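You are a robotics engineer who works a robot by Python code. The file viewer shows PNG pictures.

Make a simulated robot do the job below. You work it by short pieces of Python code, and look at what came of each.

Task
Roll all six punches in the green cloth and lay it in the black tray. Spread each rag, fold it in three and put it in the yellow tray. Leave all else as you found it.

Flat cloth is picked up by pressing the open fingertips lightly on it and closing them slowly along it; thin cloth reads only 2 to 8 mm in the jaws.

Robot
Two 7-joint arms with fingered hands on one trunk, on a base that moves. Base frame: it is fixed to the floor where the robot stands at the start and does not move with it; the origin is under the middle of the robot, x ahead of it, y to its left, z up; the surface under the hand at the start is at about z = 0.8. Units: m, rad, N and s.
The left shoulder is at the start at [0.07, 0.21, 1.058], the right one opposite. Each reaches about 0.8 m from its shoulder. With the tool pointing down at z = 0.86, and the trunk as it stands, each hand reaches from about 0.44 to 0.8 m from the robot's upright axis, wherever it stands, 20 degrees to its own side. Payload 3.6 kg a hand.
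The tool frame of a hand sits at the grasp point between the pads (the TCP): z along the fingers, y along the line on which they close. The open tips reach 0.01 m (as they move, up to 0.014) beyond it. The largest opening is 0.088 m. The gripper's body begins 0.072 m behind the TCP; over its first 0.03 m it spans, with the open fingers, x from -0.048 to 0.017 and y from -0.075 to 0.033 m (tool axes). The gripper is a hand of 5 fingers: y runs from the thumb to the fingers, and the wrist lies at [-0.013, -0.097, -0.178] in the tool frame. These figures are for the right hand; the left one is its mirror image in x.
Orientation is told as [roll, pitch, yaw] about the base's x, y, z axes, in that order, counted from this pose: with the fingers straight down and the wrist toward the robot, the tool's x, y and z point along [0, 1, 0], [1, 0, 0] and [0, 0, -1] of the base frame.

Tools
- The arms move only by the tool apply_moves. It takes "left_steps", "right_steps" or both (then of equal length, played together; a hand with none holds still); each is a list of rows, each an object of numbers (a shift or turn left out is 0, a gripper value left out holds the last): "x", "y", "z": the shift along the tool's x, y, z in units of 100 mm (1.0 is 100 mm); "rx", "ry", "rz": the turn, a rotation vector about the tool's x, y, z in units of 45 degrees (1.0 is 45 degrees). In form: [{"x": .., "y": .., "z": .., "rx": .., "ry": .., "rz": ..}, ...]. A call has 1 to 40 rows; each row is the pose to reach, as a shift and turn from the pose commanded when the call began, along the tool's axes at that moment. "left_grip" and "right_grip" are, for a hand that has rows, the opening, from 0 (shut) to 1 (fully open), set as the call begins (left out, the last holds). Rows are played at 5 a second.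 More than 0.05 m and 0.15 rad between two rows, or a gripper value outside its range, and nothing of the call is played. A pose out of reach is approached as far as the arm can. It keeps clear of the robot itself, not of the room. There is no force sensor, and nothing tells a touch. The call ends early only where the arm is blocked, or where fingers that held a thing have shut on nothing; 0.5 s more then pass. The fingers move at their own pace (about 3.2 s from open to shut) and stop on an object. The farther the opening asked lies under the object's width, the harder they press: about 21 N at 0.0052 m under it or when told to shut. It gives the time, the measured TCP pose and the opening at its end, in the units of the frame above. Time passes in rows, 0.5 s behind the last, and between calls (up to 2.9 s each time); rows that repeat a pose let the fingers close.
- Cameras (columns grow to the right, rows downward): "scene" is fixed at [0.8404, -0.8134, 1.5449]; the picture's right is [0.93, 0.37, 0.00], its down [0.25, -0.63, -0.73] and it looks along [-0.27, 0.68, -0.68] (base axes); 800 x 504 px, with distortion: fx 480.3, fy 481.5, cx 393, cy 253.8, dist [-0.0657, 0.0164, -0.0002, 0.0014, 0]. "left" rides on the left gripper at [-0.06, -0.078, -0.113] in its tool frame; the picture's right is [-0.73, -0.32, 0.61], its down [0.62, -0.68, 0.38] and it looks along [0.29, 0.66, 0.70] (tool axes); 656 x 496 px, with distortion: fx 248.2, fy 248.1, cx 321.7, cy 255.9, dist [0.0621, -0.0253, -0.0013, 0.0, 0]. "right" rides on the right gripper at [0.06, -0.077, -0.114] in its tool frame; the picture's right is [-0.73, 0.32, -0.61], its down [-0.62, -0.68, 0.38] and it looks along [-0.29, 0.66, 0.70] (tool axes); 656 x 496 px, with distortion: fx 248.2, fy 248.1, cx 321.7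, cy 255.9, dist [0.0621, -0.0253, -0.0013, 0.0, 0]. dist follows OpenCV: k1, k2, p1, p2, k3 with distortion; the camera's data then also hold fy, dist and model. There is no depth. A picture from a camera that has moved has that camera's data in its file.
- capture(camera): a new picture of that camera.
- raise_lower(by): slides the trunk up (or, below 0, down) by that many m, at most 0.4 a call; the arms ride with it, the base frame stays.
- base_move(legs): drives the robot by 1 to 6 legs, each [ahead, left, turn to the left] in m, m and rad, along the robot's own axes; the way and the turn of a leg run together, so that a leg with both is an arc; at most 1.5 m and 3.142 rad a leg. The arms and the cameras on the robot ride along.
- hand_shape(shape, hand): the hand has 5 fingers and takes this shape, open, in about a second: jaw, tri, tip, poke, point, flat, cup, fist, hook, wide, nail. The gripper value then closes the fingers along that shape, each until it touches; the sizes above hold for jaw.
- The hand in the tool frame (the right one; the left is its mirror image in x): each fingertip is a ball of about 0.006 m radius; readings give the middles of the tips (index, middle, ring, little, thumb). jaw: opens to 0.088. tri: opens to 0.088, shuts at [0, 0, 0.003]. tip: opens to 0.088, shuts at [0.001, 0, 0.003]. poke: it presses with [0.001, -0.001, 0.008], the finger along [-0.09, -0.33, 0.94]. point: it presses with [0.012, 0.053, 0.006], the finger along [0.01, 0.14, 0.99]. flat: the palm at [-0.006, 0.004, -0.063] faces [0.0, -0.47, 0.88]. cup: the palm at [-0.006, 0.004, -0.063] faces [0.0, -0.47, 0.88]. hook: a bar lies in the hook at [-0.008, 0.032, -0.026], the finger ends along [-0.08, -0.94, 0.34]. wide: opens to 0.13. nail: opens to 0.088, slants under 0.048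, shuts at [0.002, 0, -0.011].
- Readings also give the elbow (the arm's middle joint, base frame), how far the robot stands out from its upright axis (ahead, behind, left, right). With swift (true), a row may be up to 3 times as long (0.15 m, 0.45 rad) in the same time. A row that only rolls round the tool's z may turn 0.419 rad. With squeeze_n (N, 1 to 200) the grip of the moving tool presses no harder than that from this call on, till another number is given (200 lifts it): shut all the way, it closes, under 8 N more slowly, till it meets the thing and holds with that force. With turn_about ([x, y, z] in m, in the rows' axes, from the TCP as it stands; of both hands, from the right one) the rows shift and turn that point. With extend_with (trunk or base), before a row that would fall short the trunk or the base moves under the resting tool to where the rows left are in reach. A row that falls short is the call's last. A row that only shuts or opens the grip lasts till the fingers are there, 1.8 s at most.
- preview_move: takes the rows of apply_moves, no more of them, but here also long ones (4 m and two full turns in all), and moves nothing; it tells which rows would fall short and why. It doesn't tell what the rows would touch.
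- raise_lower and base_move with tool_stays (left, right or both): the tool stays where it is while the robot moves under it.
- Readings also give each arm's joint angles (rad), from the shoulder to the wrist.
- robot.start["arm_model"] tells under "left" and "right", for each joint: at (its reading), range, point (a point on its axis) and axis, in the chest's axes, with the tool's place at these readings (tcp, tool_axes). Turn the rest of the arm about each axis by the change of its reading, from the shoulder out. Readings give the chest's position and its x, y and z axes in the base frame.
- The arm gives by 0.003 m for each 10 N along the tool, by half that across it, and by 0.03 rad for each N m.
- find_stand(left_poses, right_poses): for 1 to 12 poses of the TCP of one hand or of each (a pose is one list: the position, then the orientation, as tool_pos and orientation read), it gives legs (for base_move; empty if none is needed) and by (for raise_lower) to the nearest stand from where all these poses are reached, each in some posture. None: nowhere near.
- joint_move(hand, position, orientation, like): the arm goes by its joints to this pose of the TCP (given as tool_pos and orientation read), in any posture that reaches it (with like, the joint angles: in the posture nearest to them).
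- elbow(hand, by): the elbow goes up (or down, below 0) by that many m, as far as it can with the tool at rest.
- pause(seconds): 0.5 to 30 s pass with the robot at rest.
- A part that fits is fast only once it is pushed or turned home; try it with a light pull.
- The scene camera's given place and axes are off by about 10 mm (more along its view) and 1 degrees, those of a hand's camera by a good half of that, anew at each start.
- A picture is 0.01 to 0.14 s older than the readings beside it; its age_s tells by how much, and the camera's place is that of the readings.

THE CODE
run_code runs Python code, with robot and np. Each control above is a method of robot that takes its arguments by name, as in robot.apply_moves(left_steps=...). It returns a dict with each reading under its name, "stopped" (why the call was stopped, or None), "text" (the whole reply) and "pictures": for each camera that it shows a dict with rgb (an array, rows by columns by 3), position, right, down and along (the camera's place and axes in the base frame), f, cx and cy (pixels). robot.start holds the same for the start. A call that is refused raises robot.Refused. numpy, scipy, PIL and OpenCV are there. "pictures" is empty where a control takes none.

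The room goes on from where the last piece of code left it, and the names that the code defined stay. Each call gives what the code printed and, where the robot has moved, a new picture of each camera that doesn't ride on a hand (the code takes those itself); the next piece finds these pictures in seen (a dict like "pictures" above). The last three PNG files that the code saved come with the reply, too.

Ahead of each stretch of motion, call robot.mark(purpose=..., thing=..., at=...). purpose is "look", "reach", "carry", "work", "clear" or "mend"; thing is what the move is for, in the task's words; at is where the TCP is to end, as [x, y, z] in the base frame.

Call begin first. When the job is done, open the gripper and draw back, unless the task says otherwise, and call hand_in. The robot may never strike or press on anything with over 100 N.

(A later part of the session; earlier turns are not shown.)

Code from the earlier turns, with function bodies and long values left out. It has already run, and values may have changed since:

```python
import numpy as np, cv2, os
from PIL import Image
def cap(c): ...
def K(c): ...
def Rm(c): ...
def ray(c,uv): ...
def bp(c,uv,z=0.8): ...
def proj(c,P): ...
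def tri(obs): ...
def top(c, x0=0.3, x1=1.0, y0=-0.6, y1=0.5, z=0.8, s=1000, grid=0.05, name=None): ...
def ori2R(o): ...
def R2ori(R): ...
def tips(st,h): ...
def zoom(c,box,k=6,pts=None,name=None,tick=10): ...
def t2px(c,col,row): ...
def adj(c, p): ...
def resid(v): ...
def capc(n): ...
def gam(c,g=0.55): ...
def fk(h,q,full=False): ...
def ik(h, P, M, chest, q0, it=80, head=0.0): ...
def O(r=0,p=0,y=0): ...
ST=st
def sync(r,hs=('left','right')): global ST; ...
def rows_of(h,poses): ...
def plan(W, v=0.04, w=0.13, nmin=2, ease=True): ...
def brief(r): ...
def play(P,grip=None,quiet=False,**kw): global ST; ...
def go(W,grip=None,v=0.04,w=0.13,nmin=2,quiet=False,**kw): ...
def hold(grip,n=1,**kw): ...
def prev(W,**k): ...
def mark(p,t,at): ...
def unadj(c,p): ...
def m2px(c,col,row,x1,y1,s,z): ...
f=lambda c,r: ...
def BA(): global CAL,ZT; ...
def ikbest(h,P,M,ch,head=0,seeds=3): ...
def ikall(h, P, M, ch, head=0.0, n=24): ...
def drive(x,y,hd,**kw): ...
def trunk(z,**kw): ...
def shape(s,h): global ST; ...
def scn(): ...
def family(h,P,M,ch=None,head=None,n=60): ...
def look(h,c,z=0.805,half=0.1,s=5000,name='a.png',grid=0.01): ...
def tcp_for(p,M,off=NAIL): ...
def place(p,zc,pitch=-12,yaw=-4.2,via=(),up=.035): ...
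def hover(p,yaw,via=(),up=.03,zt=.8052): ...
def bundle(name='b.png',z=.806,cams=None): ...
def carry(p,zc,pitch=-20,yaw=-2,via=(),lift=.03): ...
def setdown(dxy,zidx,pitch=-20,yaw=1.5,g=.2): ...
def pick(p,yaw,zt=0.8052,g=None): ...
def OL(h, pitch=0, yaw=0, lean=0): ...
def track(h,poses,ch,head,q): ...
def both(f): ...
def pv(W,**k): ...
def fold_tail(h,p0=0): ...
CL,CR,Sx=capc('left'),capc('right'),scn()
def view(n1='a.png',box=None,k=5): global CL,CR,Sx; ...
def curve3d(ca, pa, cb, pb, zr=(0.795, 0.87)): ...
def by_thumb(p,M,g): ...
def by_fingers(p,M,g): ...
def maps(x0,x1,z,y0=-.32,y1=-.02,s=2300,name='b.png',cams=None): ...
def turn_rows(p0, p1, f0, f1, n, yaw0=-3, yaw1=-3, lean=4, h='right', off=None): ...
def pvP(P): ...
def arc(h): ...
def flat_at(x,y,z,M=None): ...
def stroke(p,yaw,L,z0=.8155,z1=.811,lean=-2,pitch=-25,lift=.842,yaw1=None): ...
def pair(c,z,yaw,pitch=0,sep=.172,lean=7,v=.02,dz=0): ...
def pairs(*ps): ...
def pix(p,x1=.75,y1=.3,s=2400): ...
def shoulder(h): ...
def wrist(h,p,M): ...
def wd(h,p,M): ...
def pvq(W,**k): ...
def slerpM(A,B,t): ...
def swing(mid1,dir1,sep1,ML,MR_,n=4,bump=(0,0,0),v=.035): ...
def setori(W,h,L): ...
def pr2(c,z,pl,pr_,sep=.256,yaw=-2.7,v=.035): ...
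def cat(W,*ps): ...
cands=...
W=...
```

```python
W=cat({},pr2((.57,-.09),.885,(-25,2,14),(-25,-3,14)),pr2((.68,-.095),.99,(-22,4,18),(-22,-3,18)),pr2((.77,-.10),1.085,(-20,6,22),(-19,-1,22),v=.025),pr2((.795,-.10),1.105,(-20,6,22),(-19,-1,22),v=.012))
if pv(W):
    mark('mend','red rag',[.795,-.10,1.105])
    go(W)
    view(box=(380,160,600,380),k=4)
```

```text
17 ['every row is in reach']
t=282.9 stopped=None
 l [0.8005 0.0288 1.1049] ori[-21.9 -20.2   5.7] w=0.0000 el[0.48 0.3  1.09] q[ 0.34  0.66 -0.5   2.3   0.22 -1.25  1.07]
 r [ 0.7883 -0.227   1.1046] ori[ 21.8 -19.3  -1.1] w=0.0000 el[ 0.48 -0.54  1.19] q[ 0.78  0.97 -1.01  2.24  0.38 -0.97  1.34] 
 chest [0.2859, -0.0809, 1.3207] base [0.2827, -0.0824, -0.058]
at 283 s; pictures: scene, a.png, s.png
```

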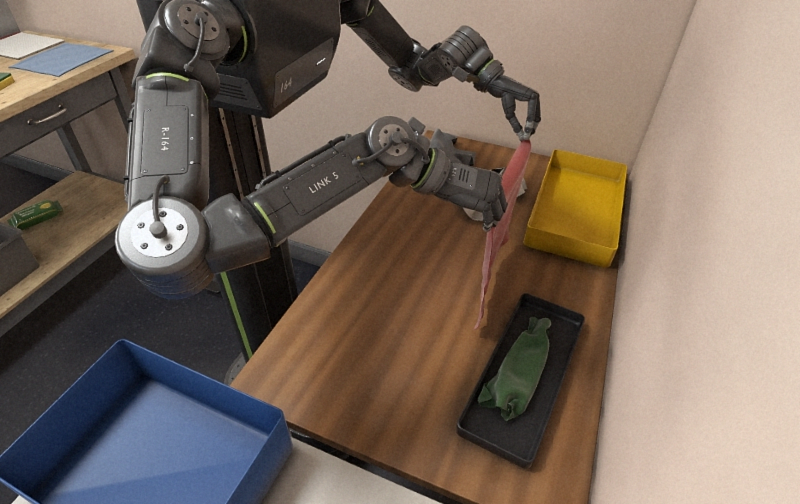

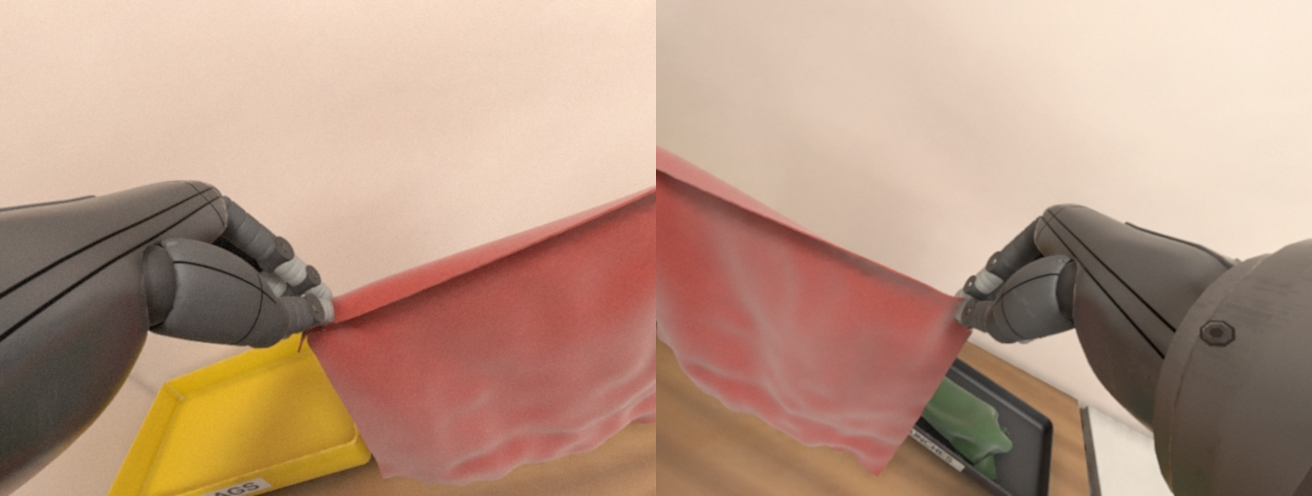

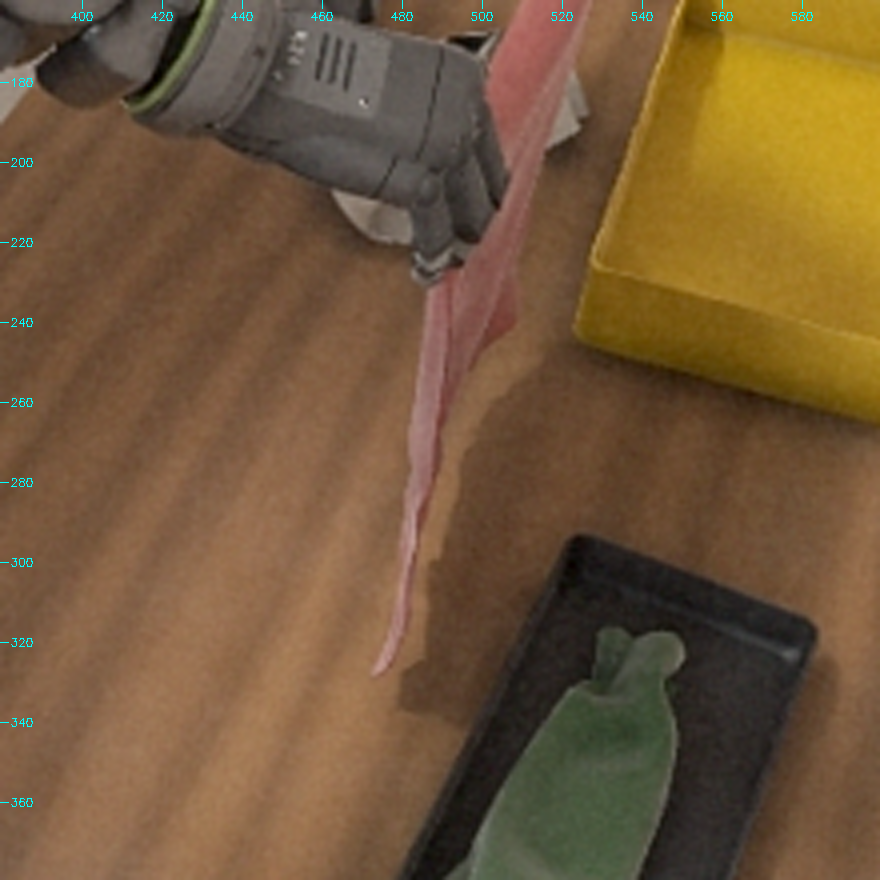

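```python
view()
zoom(gam(Sx,.8),(440,220,530,345),7,name='s.png',tick=10)
zoom(gam(CR,.8),(120,380,280,496),6,name='b.png',tick=10)
zoom(gam(CL,.8),(340,400,500,496),6,name='a.png',tick=10)
```

```text
at 285 s; pictures: s.png, b.png, a.png
```

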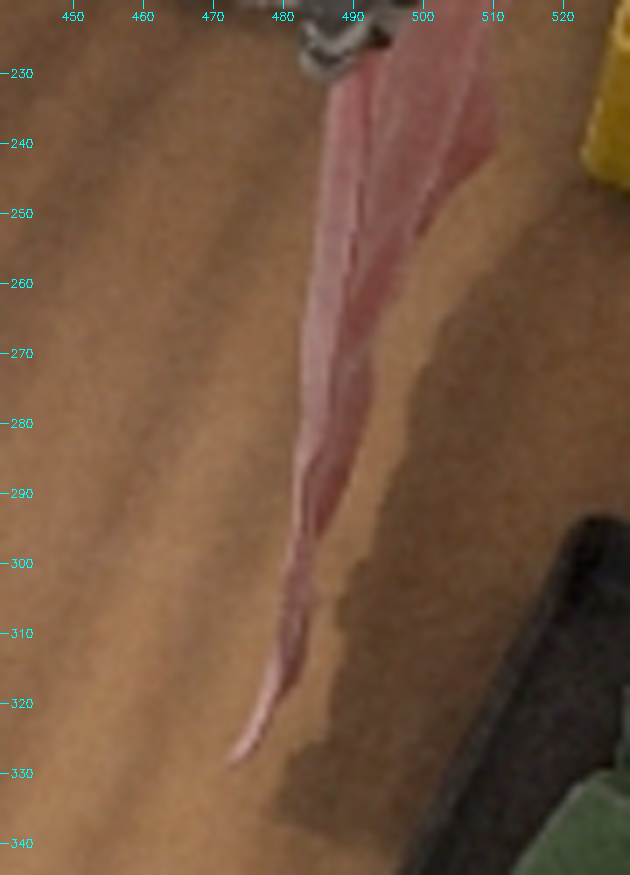

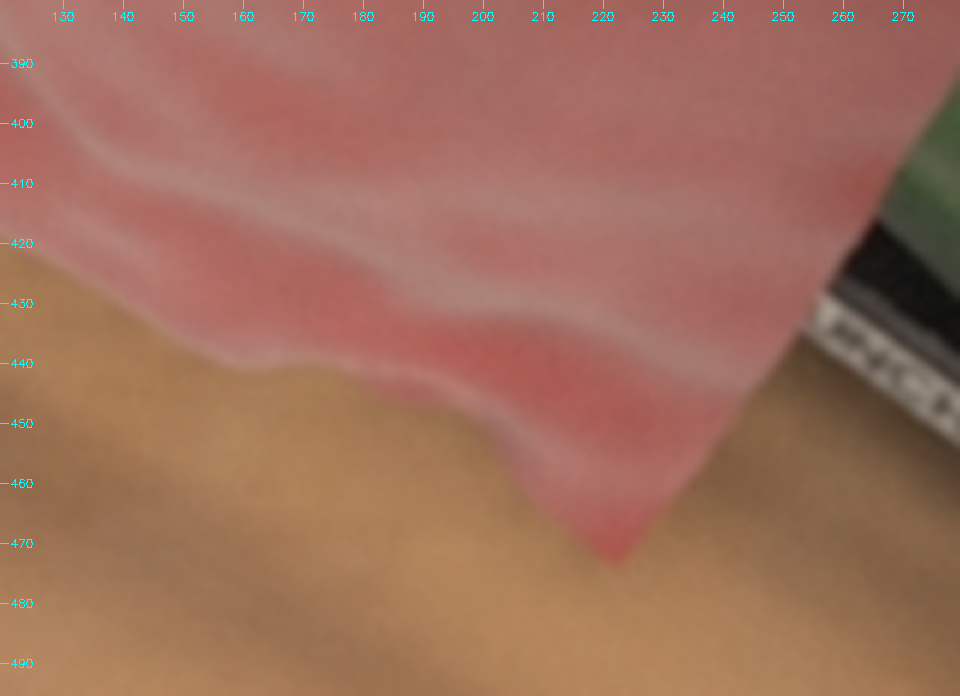

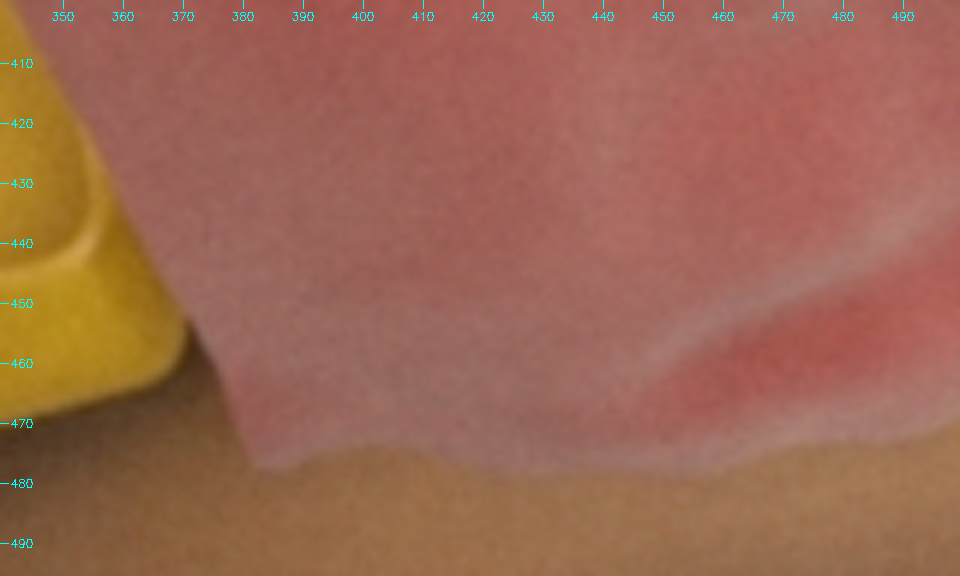

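```python
print(tri([(Sx,(472.5,329)),(CR,(222,474))]),tri([(Sx,(510,241)),(CL,(382,478))]))
print(curve3d(CR,[(232,460),(245,443),(260,422),(275,398)],Sx,[(472.5,329),(477,320),(481,305),(484,280),(487,240)],(.82,1.1)))
```

```text
(array([ 0.7938, -0.2253,  0.8181]), [array([-0.6,  0.1]), array([ 0.2, -1.4])]) (array([0.8192, 0.0658, 0.8135]), [array([ 1.6, -0.4]), array([2.3, 3.7])])
[[ 0.7985 -0.2288  0.8443  0.1298]
 [ 0.8014 -0.2325  0.8846  0.1187]
 [ 0.8003 -0.2351  0.9361  0.1365]
 [ 0.7967 -0.2354  0.9876  0.2387]]
at 285 s; pictures: none, as the robot has not moved
```

```python
W=cat({},pr2((.787,-.10),1.09,(-20,6,22),(-19,-1,22),v=.01),pr2((.74,-.10),1.072,(-20,6,22),(-19,-1,22),v=.012),pr2((.71,-.098),1.05,(-20,5,21),(-20,-2,21),v=.016))
if pv(W):
    mark('work','red rag',[.48,-.087,.818])
    go(W,quiet=True)
    view(box=(400,200,560,360),k=5)
```

```text
10 ['every row is in reach']
at 288 s; pictures: scene, a.png, s.png
```

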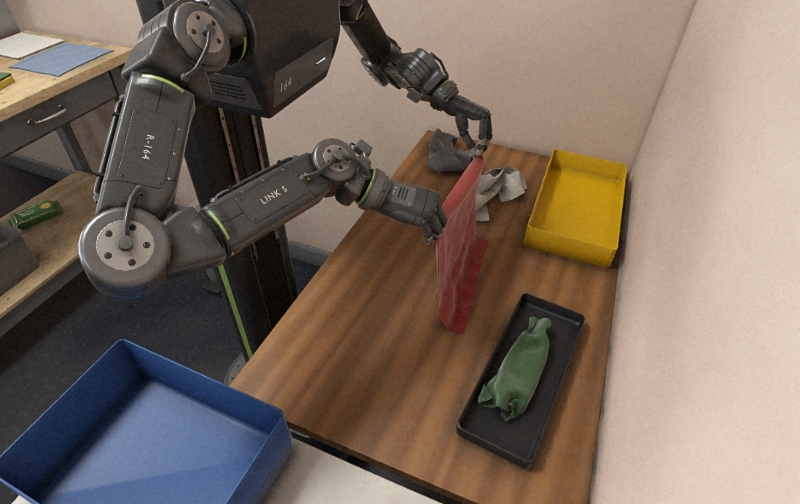

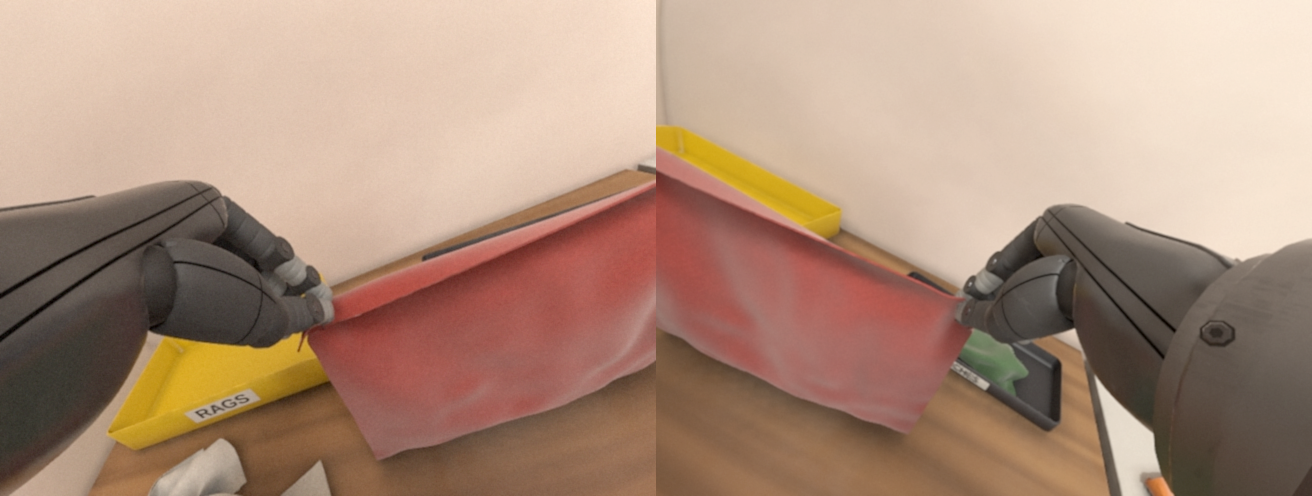

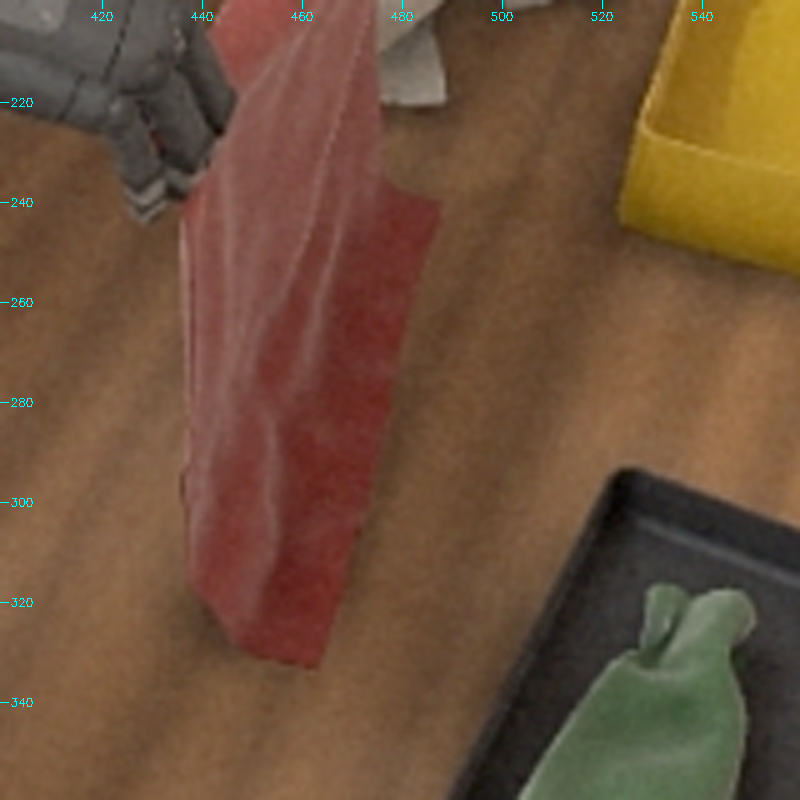

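```python
W=cat({},pr2((.625,-.095),.962,(-22,4,18),(-22,-3,18)),pr2((.53,-.09),.862,(-25,2,14),(-25,-3,14)),pr2((.485,-.087),.816,(-28,0,12),(-28,-3,12),v=.02))
if pv(W):
    go(W)
    view(box=(280,160,540,380),k=4)
    Image.fromarray(top(gam(Sx,.8),.42,.84,-.3,.12,z=.802,s=2000,grid=.02)).save('b.png')
```

```text
12 ['every row is in reach']
t=290.7 stopped=None
 l [0.4891 0.0411 0.816 ] ori[-12.1 -28.2   0. ] w=0.0000 el[0.2  0.28 1.11] q[-0.76  0.56 -0.68  1.87 -1.77 -0.72  2.22]
 r [ 0.4768 -0.2141  0.8155] ori[ 11.9 -28.2  -2.8] w=0.0000 el[ 0.28 -0.49  1.09] q[-0.23  0.8  -1.39  1.87 -1.43 -1.15  2.18] 
 chest [0.2826, -0.0808, 1.3206] base [0.2827, -0.0824, -0.058]
at 291 s; pictures: scene, a.png, s.png, b.png
```

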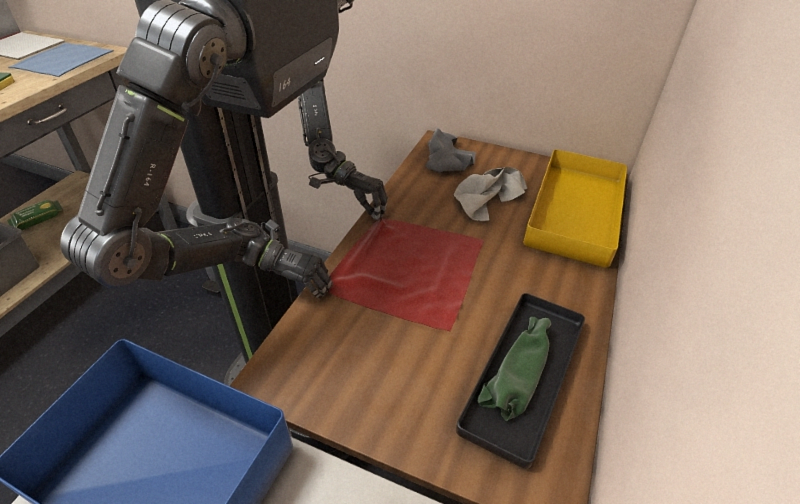

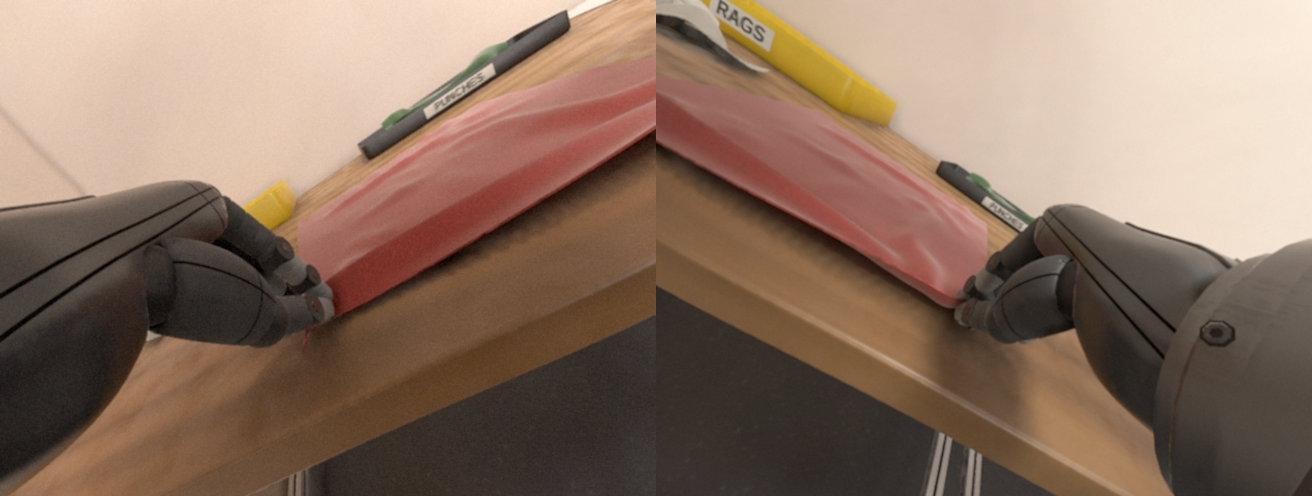

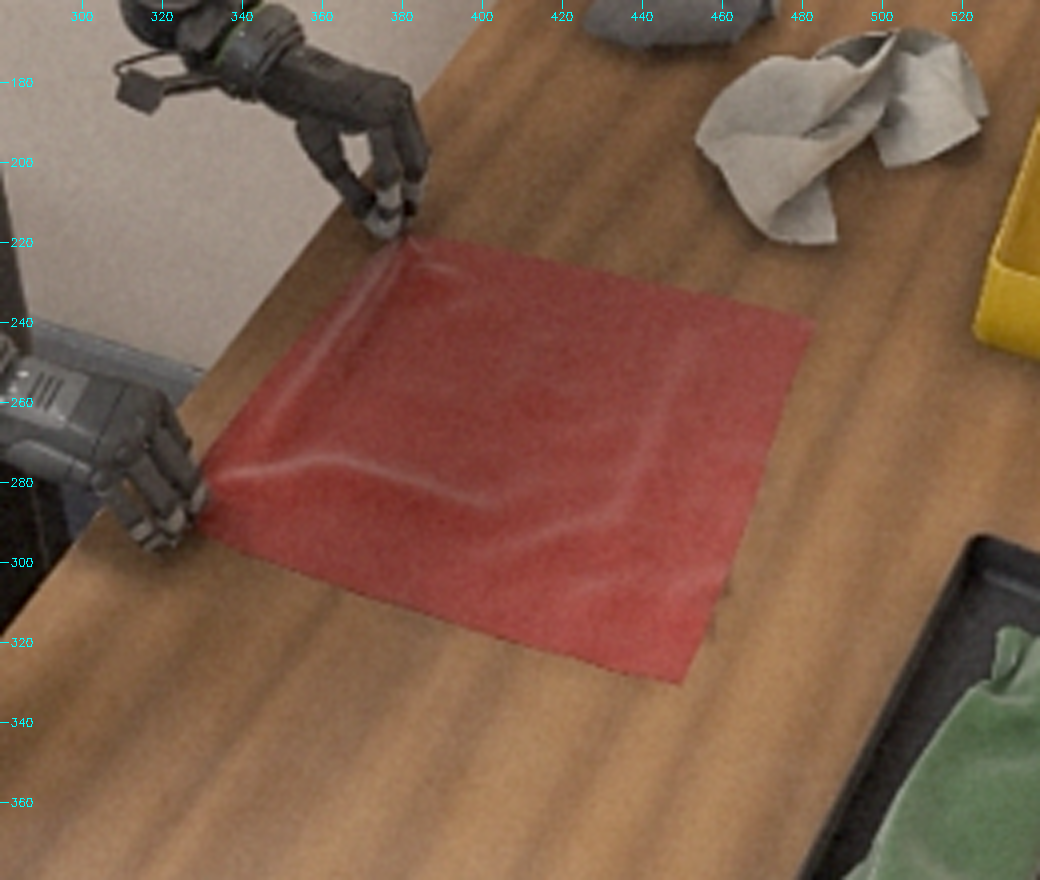

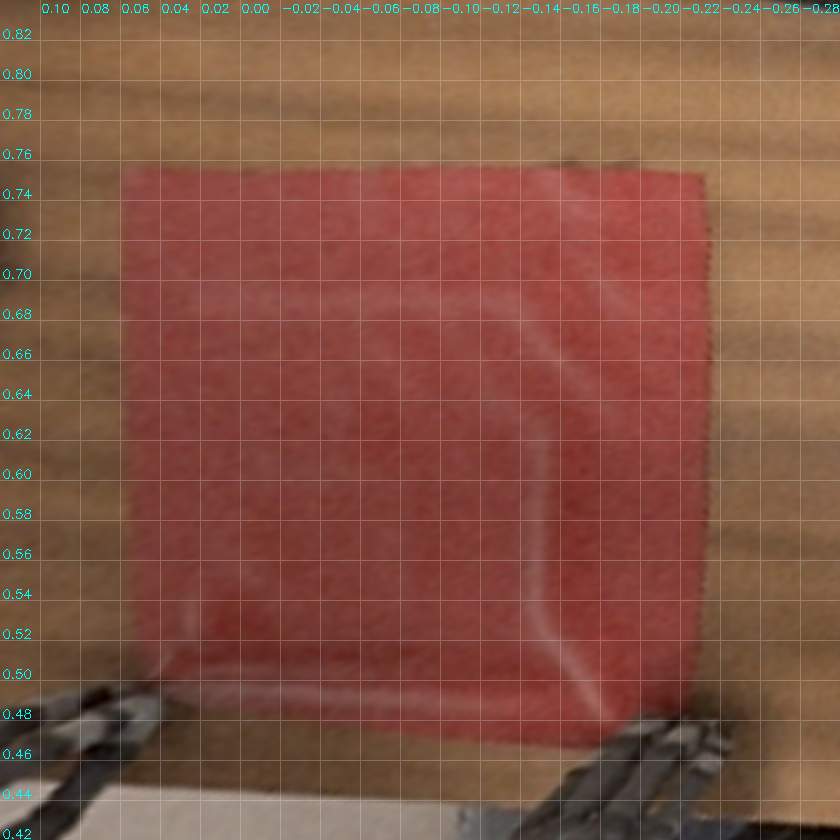

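```python
def arc(xl0,xr0,xl1,xr1,yl,yr,z0,z1,h,p0,p1,n=4,lean=11,yawl=0,yawr=-2,v=.025):
    W={'left':[],'right':[]}
    for t in np.linspace(0,1,n+1)[1:]:
        u=(1-np.cos(np.pi*t))/2;z=z0+(z1-z0)*t+h*np.sin(np.pi*t);p=p0+(p1-p0)*t
        W['left'].append((np.array([xl0+(xl1-xl0)*u,yl,z]),OL('left',p,yawl,lean),v))
        W['right'].append((np.array([xr0+(xr1-xr0)*u,yr,z]),OL('right',p,yawr,lean),v))
    return W
W=arc(.491,.479,.624,.634,.041,-.215,.816,.817,.05,-28,38)
if pv(W):
    mark('work','red rag',[.63,-.087,.817])
    go(W)
    view(box=(330,180,520,350),k=5)
    Image.fromarray(top(gam(Sx,.8),.42,.84,-.3,.12,z=.804,s=2000,grid=.02)).save('b.png')
```

```text
10 ['every row is in reach']
t=293.5 stopped=None
 l [0.6234 0.0412 0.8172] ori[-11.3  38.   -0.1] w=0.0000 el[0.44 0.28 1.06] q[ 0.16  0.61 -0.75  1.78  0.67 -1.37  0.89]
 r [ 0.6332 -0.2145  0.8167] ori[11.  37.8 -2.1] w=0.0000 el[ 0.47 -0.47  1.1 ] q[ 0.5   0.65 -1.17  1.67  0.83 -1.23  1.01] 
 chest [0.2851, -0.0807, 1.3208] base [0.2827, -0.0824, -0.058]
at 294 s; pictures: scene, a.png, s.png, b.png
```

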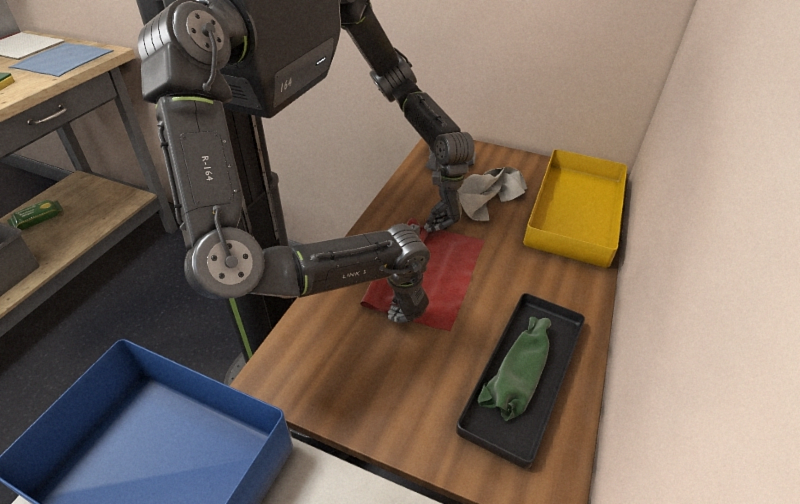

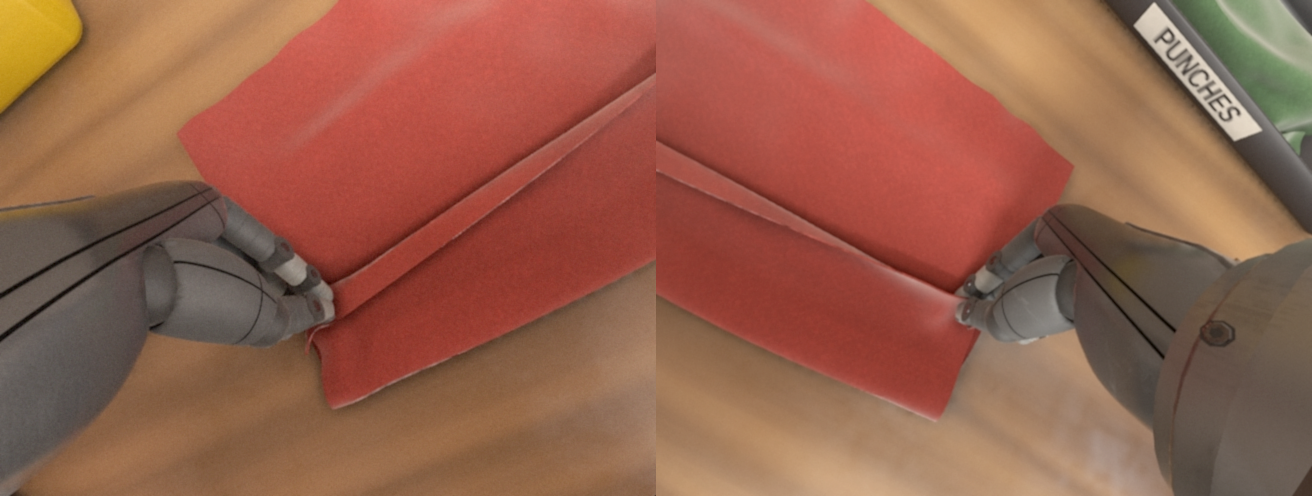

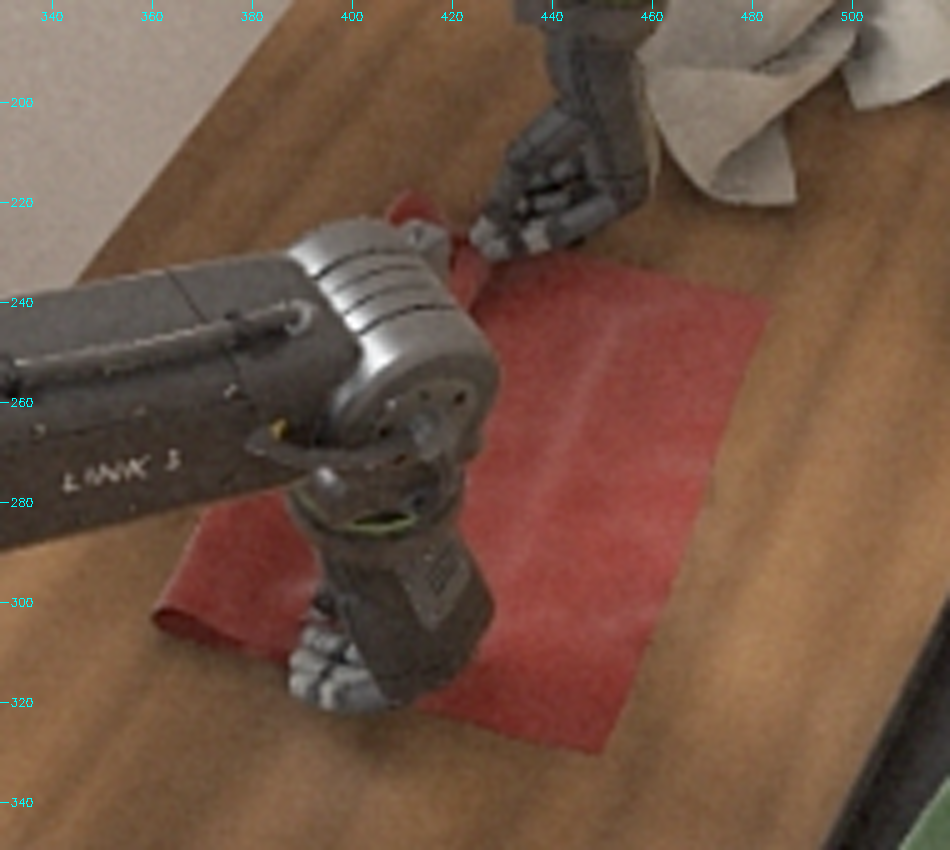

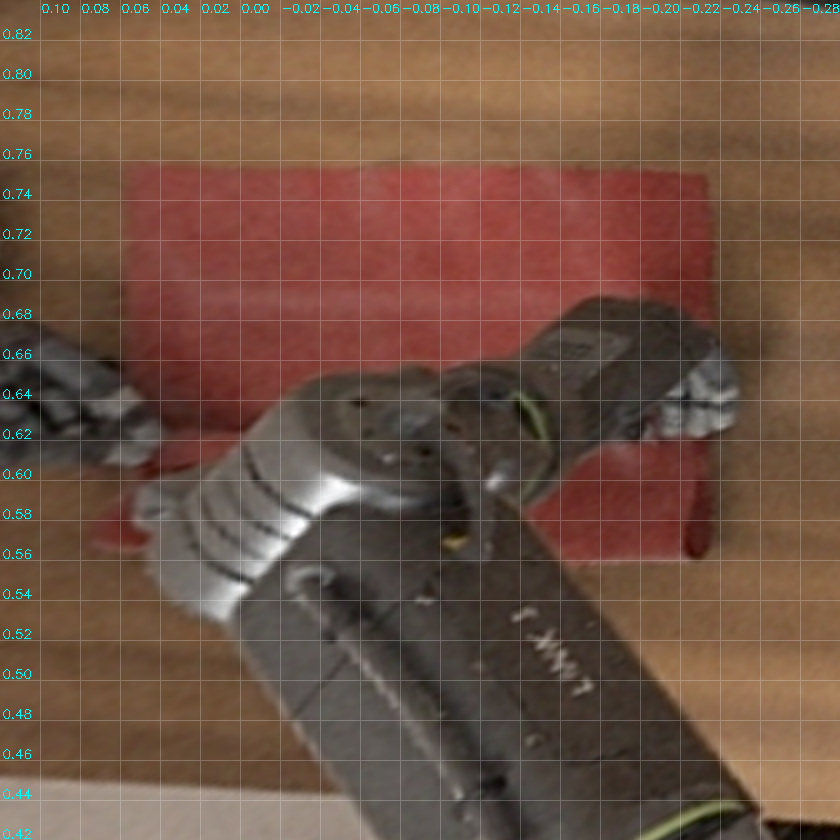

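```python
mark('clear','red rag',[.635,-.087,.83])
g=.36
W={'left':[([.624,.041,.822],OL('left',26,0,10),.008),([.622,.041,.826],OL('left',8,0,8),.008)],
   'right':[([.638,-.215,.824],OL('right',26,-2,10),.008),([.65,-.215,.84],OL('right',8,-2,8),.012)]}
go(W,grip={'left':g,'right':g},w=.08)
view(box=(330,180,520,350),k=5)
maps(.52,.78,.806,y0=-.26,y1=.08,s=1900)
```

```text
t=295.7 stopped=None
 l [0.6219 0.0415 0.8262] ori[-7.9  8.   0.1] w=0.0307 el[0.39 0.32 1.08] q[-0.02  0.74 -0.88  2.05  0.02 -1.09  1.21]
 r [ 0.6495 -0.2145  0.8397] ori[ 7.9  7.7 -2. ] w=0.0328 el[ 0.42 -0.49  1.1 ] q[ 0.34  0.75 -1.18  1.98  0.15 -1.1   1.3 ] 
 chest [0.2851, -0.0806, 1.3202] base [0.2827, -0.0824, -0.058]
at 296 s; pictures: scene, a.png, s.png, b.png
```

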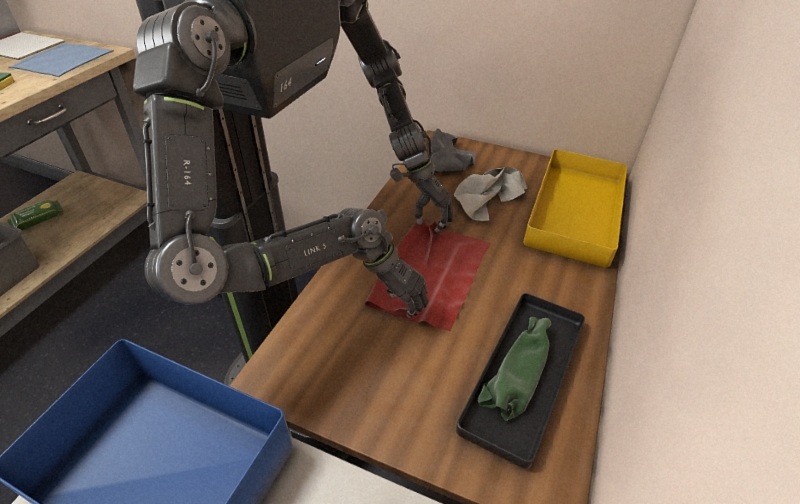

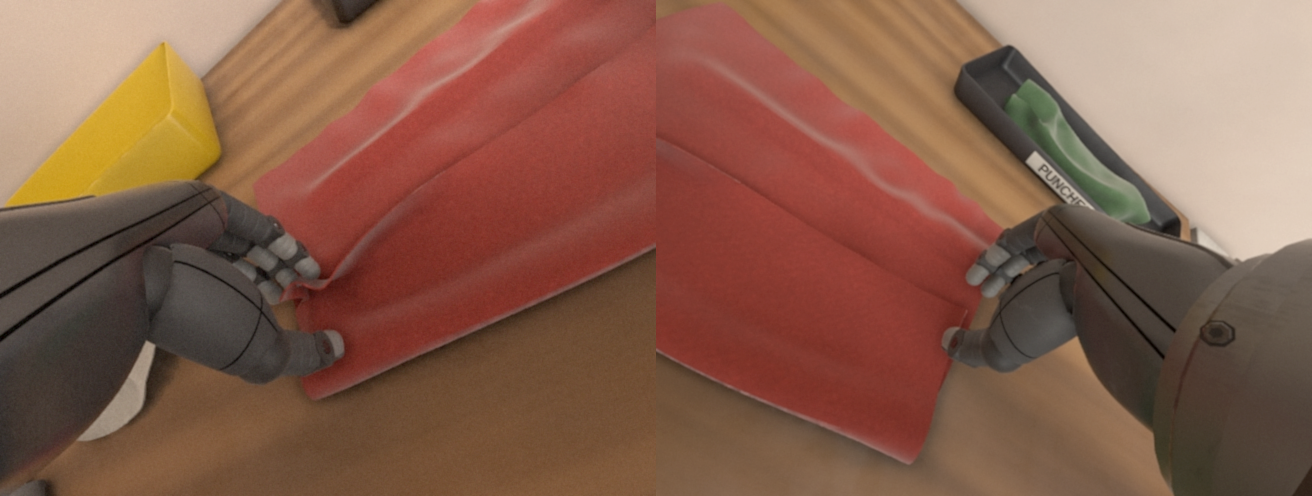

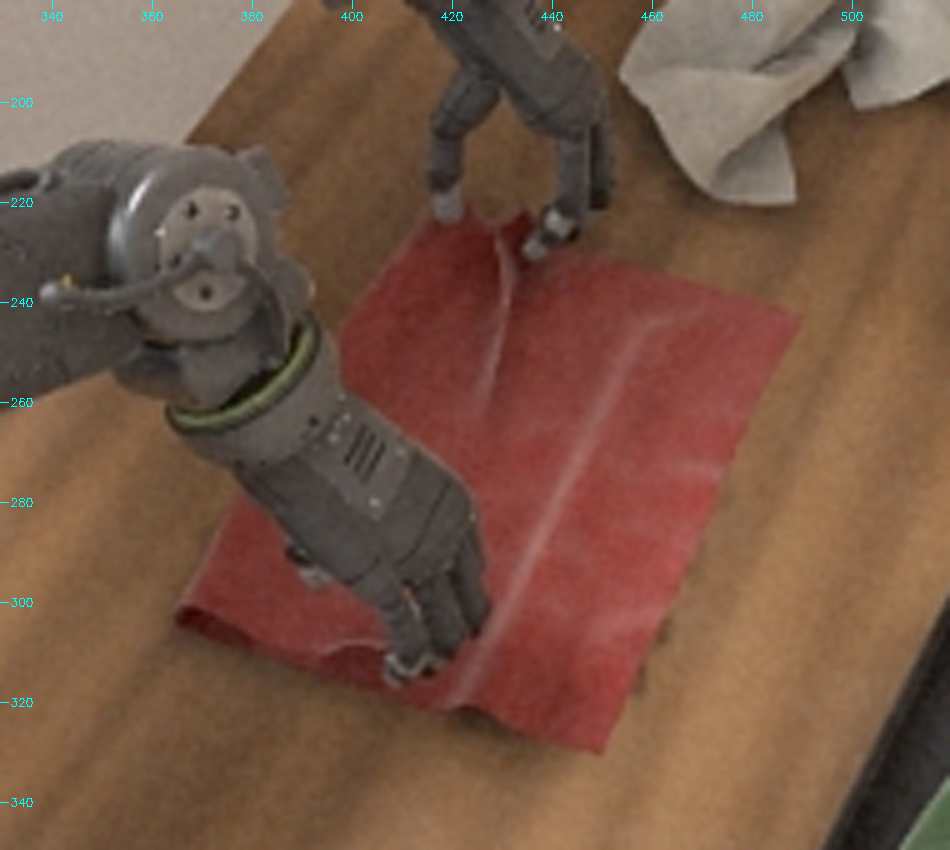

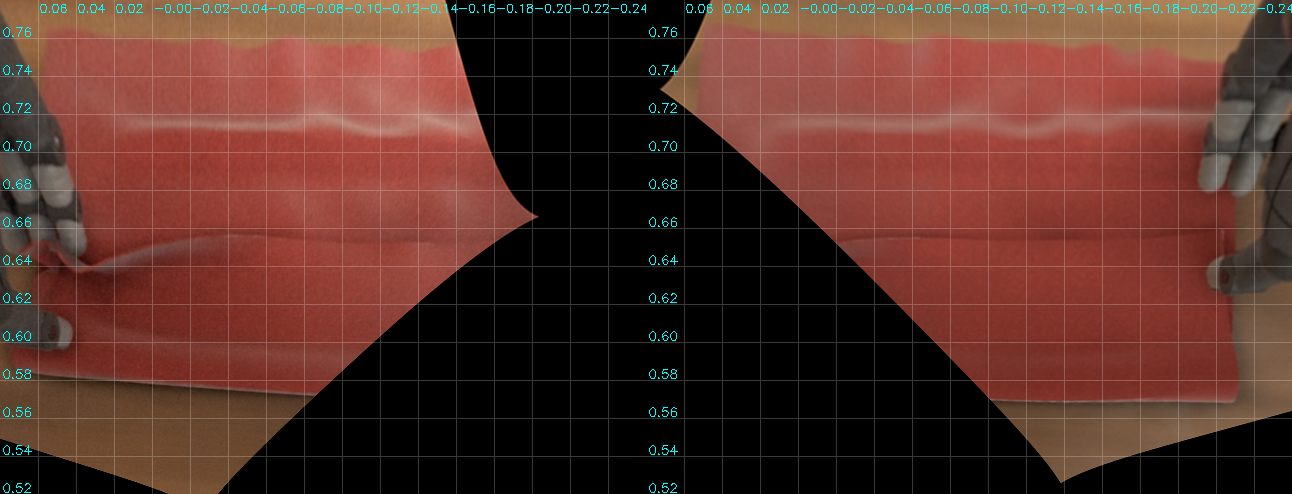

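```python
mark('reach','red rag',[.735,-.085,.808])
W={'left':[([.67,.039,.826],OL('left',3,-1,6),.025),([.735,.032,.84],OL('left',0,-2,4),.03)],
   'right':[([.69,-.207,.842],OL('right',3,-2,6),.025),([.725,-.2,.84],OL('right',0,-3,4),.03)]}
go(W)
view(box=(330,180,520,350),k=5)
maps(.6,.8,.803,y0=-.26,y1=.08,s=1900)
print(tips(ST,'left'),tips(ST,'right'))
```

```text
t=297.4 stopped=None
 l [0.7347 0.033  0.8397] ori[-3.9 -0.1 -2.1] w=0.0307 el[0.45 0.28 1.07] q[ 0.21  0.61 -0.87  1.82  0.03 -1.05  1.05]
 r [ 0.7242 -0.1999  0.8396] ori[ 4.1  0.1 -2.7] w=0.0328 el[ 0.46 -0.45  1.08] q[ 0.44  0.6  -1.18  1.78  0.04 -1.09  1.27] 
 chest [0.2859, -0.0805, 1.3213] base [0.2827, -0.0824, -0.058]
[[0.7565 0.0279 0.8363]
 [0.7564 0.0409 0.8348]
 [0.7571 0.0553 0.838 ]
 [0.7595 0.069  0.8467]
 [0.7118 0.0343 0.836 ]] [[ 0.7459 -0.1957  0.8369]
 [ 0.7466 -0.2094  0.8359]
 [ 0.7449 -0.2238  0.838 ]
 [ 0.7468 -0.2381  0.8478]
 [ 0.7011 -0.1987  0.8375]]
at 297 s; pictures: scene, a.png, s.png, b.png
```

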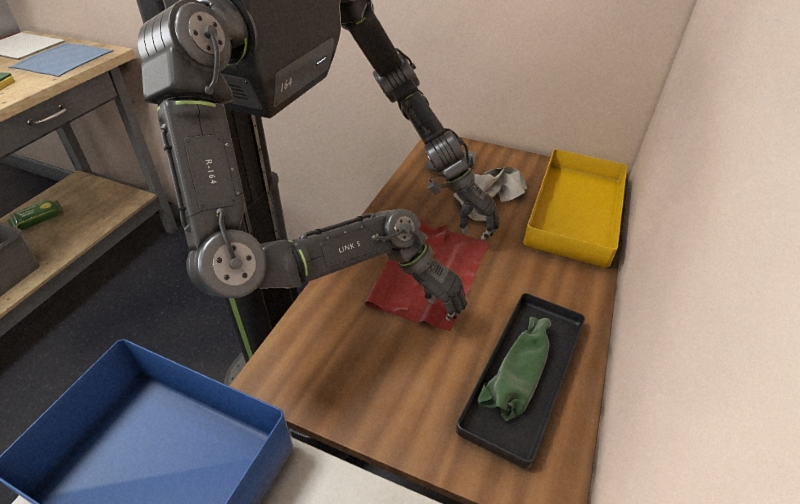

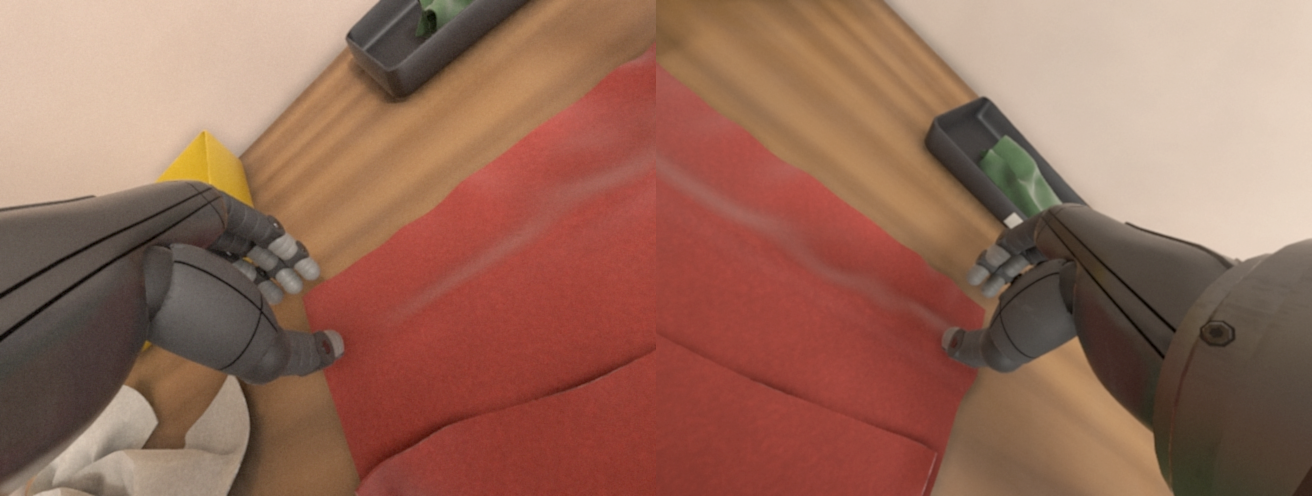

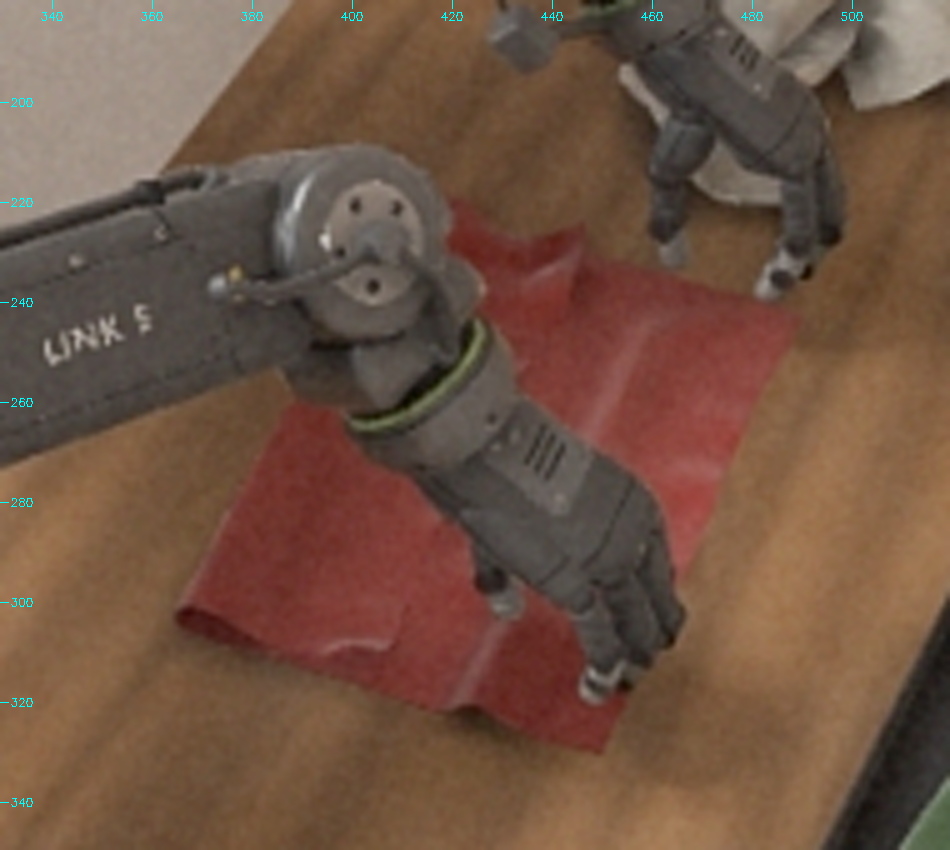

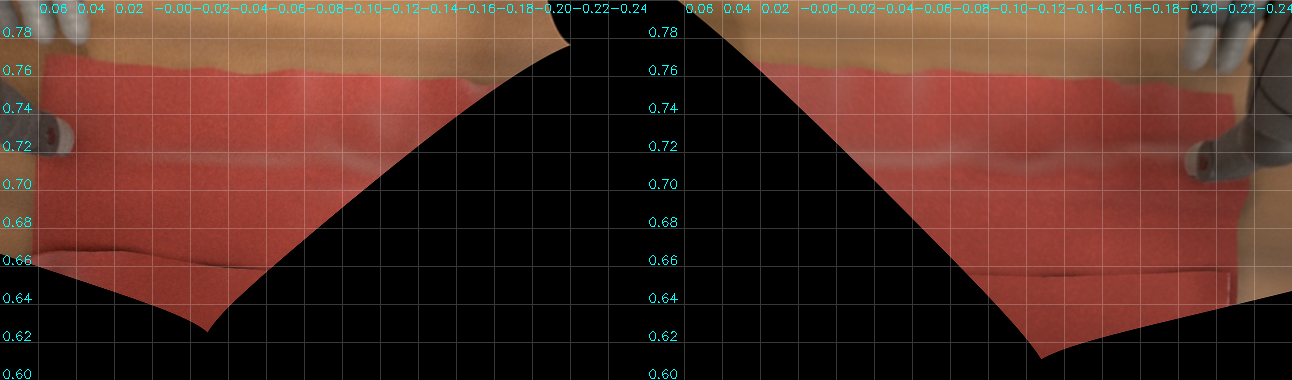

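```python
ML,MR=OL('left',0,-3,4),OL('right',0,-4,4)
go({'left':[([.745,.031,.82],ML,.02),([.746,.031,.808],ML,.008)],'right':[([.728,-.203,.82],MR,.02),([.729,-.203,.808],MR,.008)]},quiet=True)
hold({'left':0,'right':0},2,squeeze_n=7,quiet=True)
mark('work','red rag',[.61,-.085,.825])
go({'left':[([.742,.031,.825],ML,.012),([.725,.032,.85],OL('left',-8,-3,6),.02)],'right':[([.726,-.203,.825],MR,.012),([.71,-.203,.85],OL('right',-8,-4,6),.02)]})
view(box=(330,180,520,350),k=5)
maps(.54,.8,.806,y0=-.26,y1=.08,s=1900)
```

```text
t=303.0 stopped=None
 l [0.7251 0.0329 0.8496] ori[-5.8 -8.1 -2.9] w=0.0000 el[0.42 0.29 1.07] q[ 0.1   0.65 -0.84  1.9  -0.15 -0.94  1.15]
 r [ 0.7096 -0.2023  0.85  ] ori[ 5.9 -8.1 -4. ] w=0.0000 el[ 0.43 -0.46  1.08] q[ 0.34  0.65 -1.17  1.88 -0.19 -1.06  1.4 ] 
 chest [0.2855, -0.0805, 1.321] base [0.2827, -0.0824, -0.058]
at 303 s; pictures: scene, a.png, s.png, b.png
```

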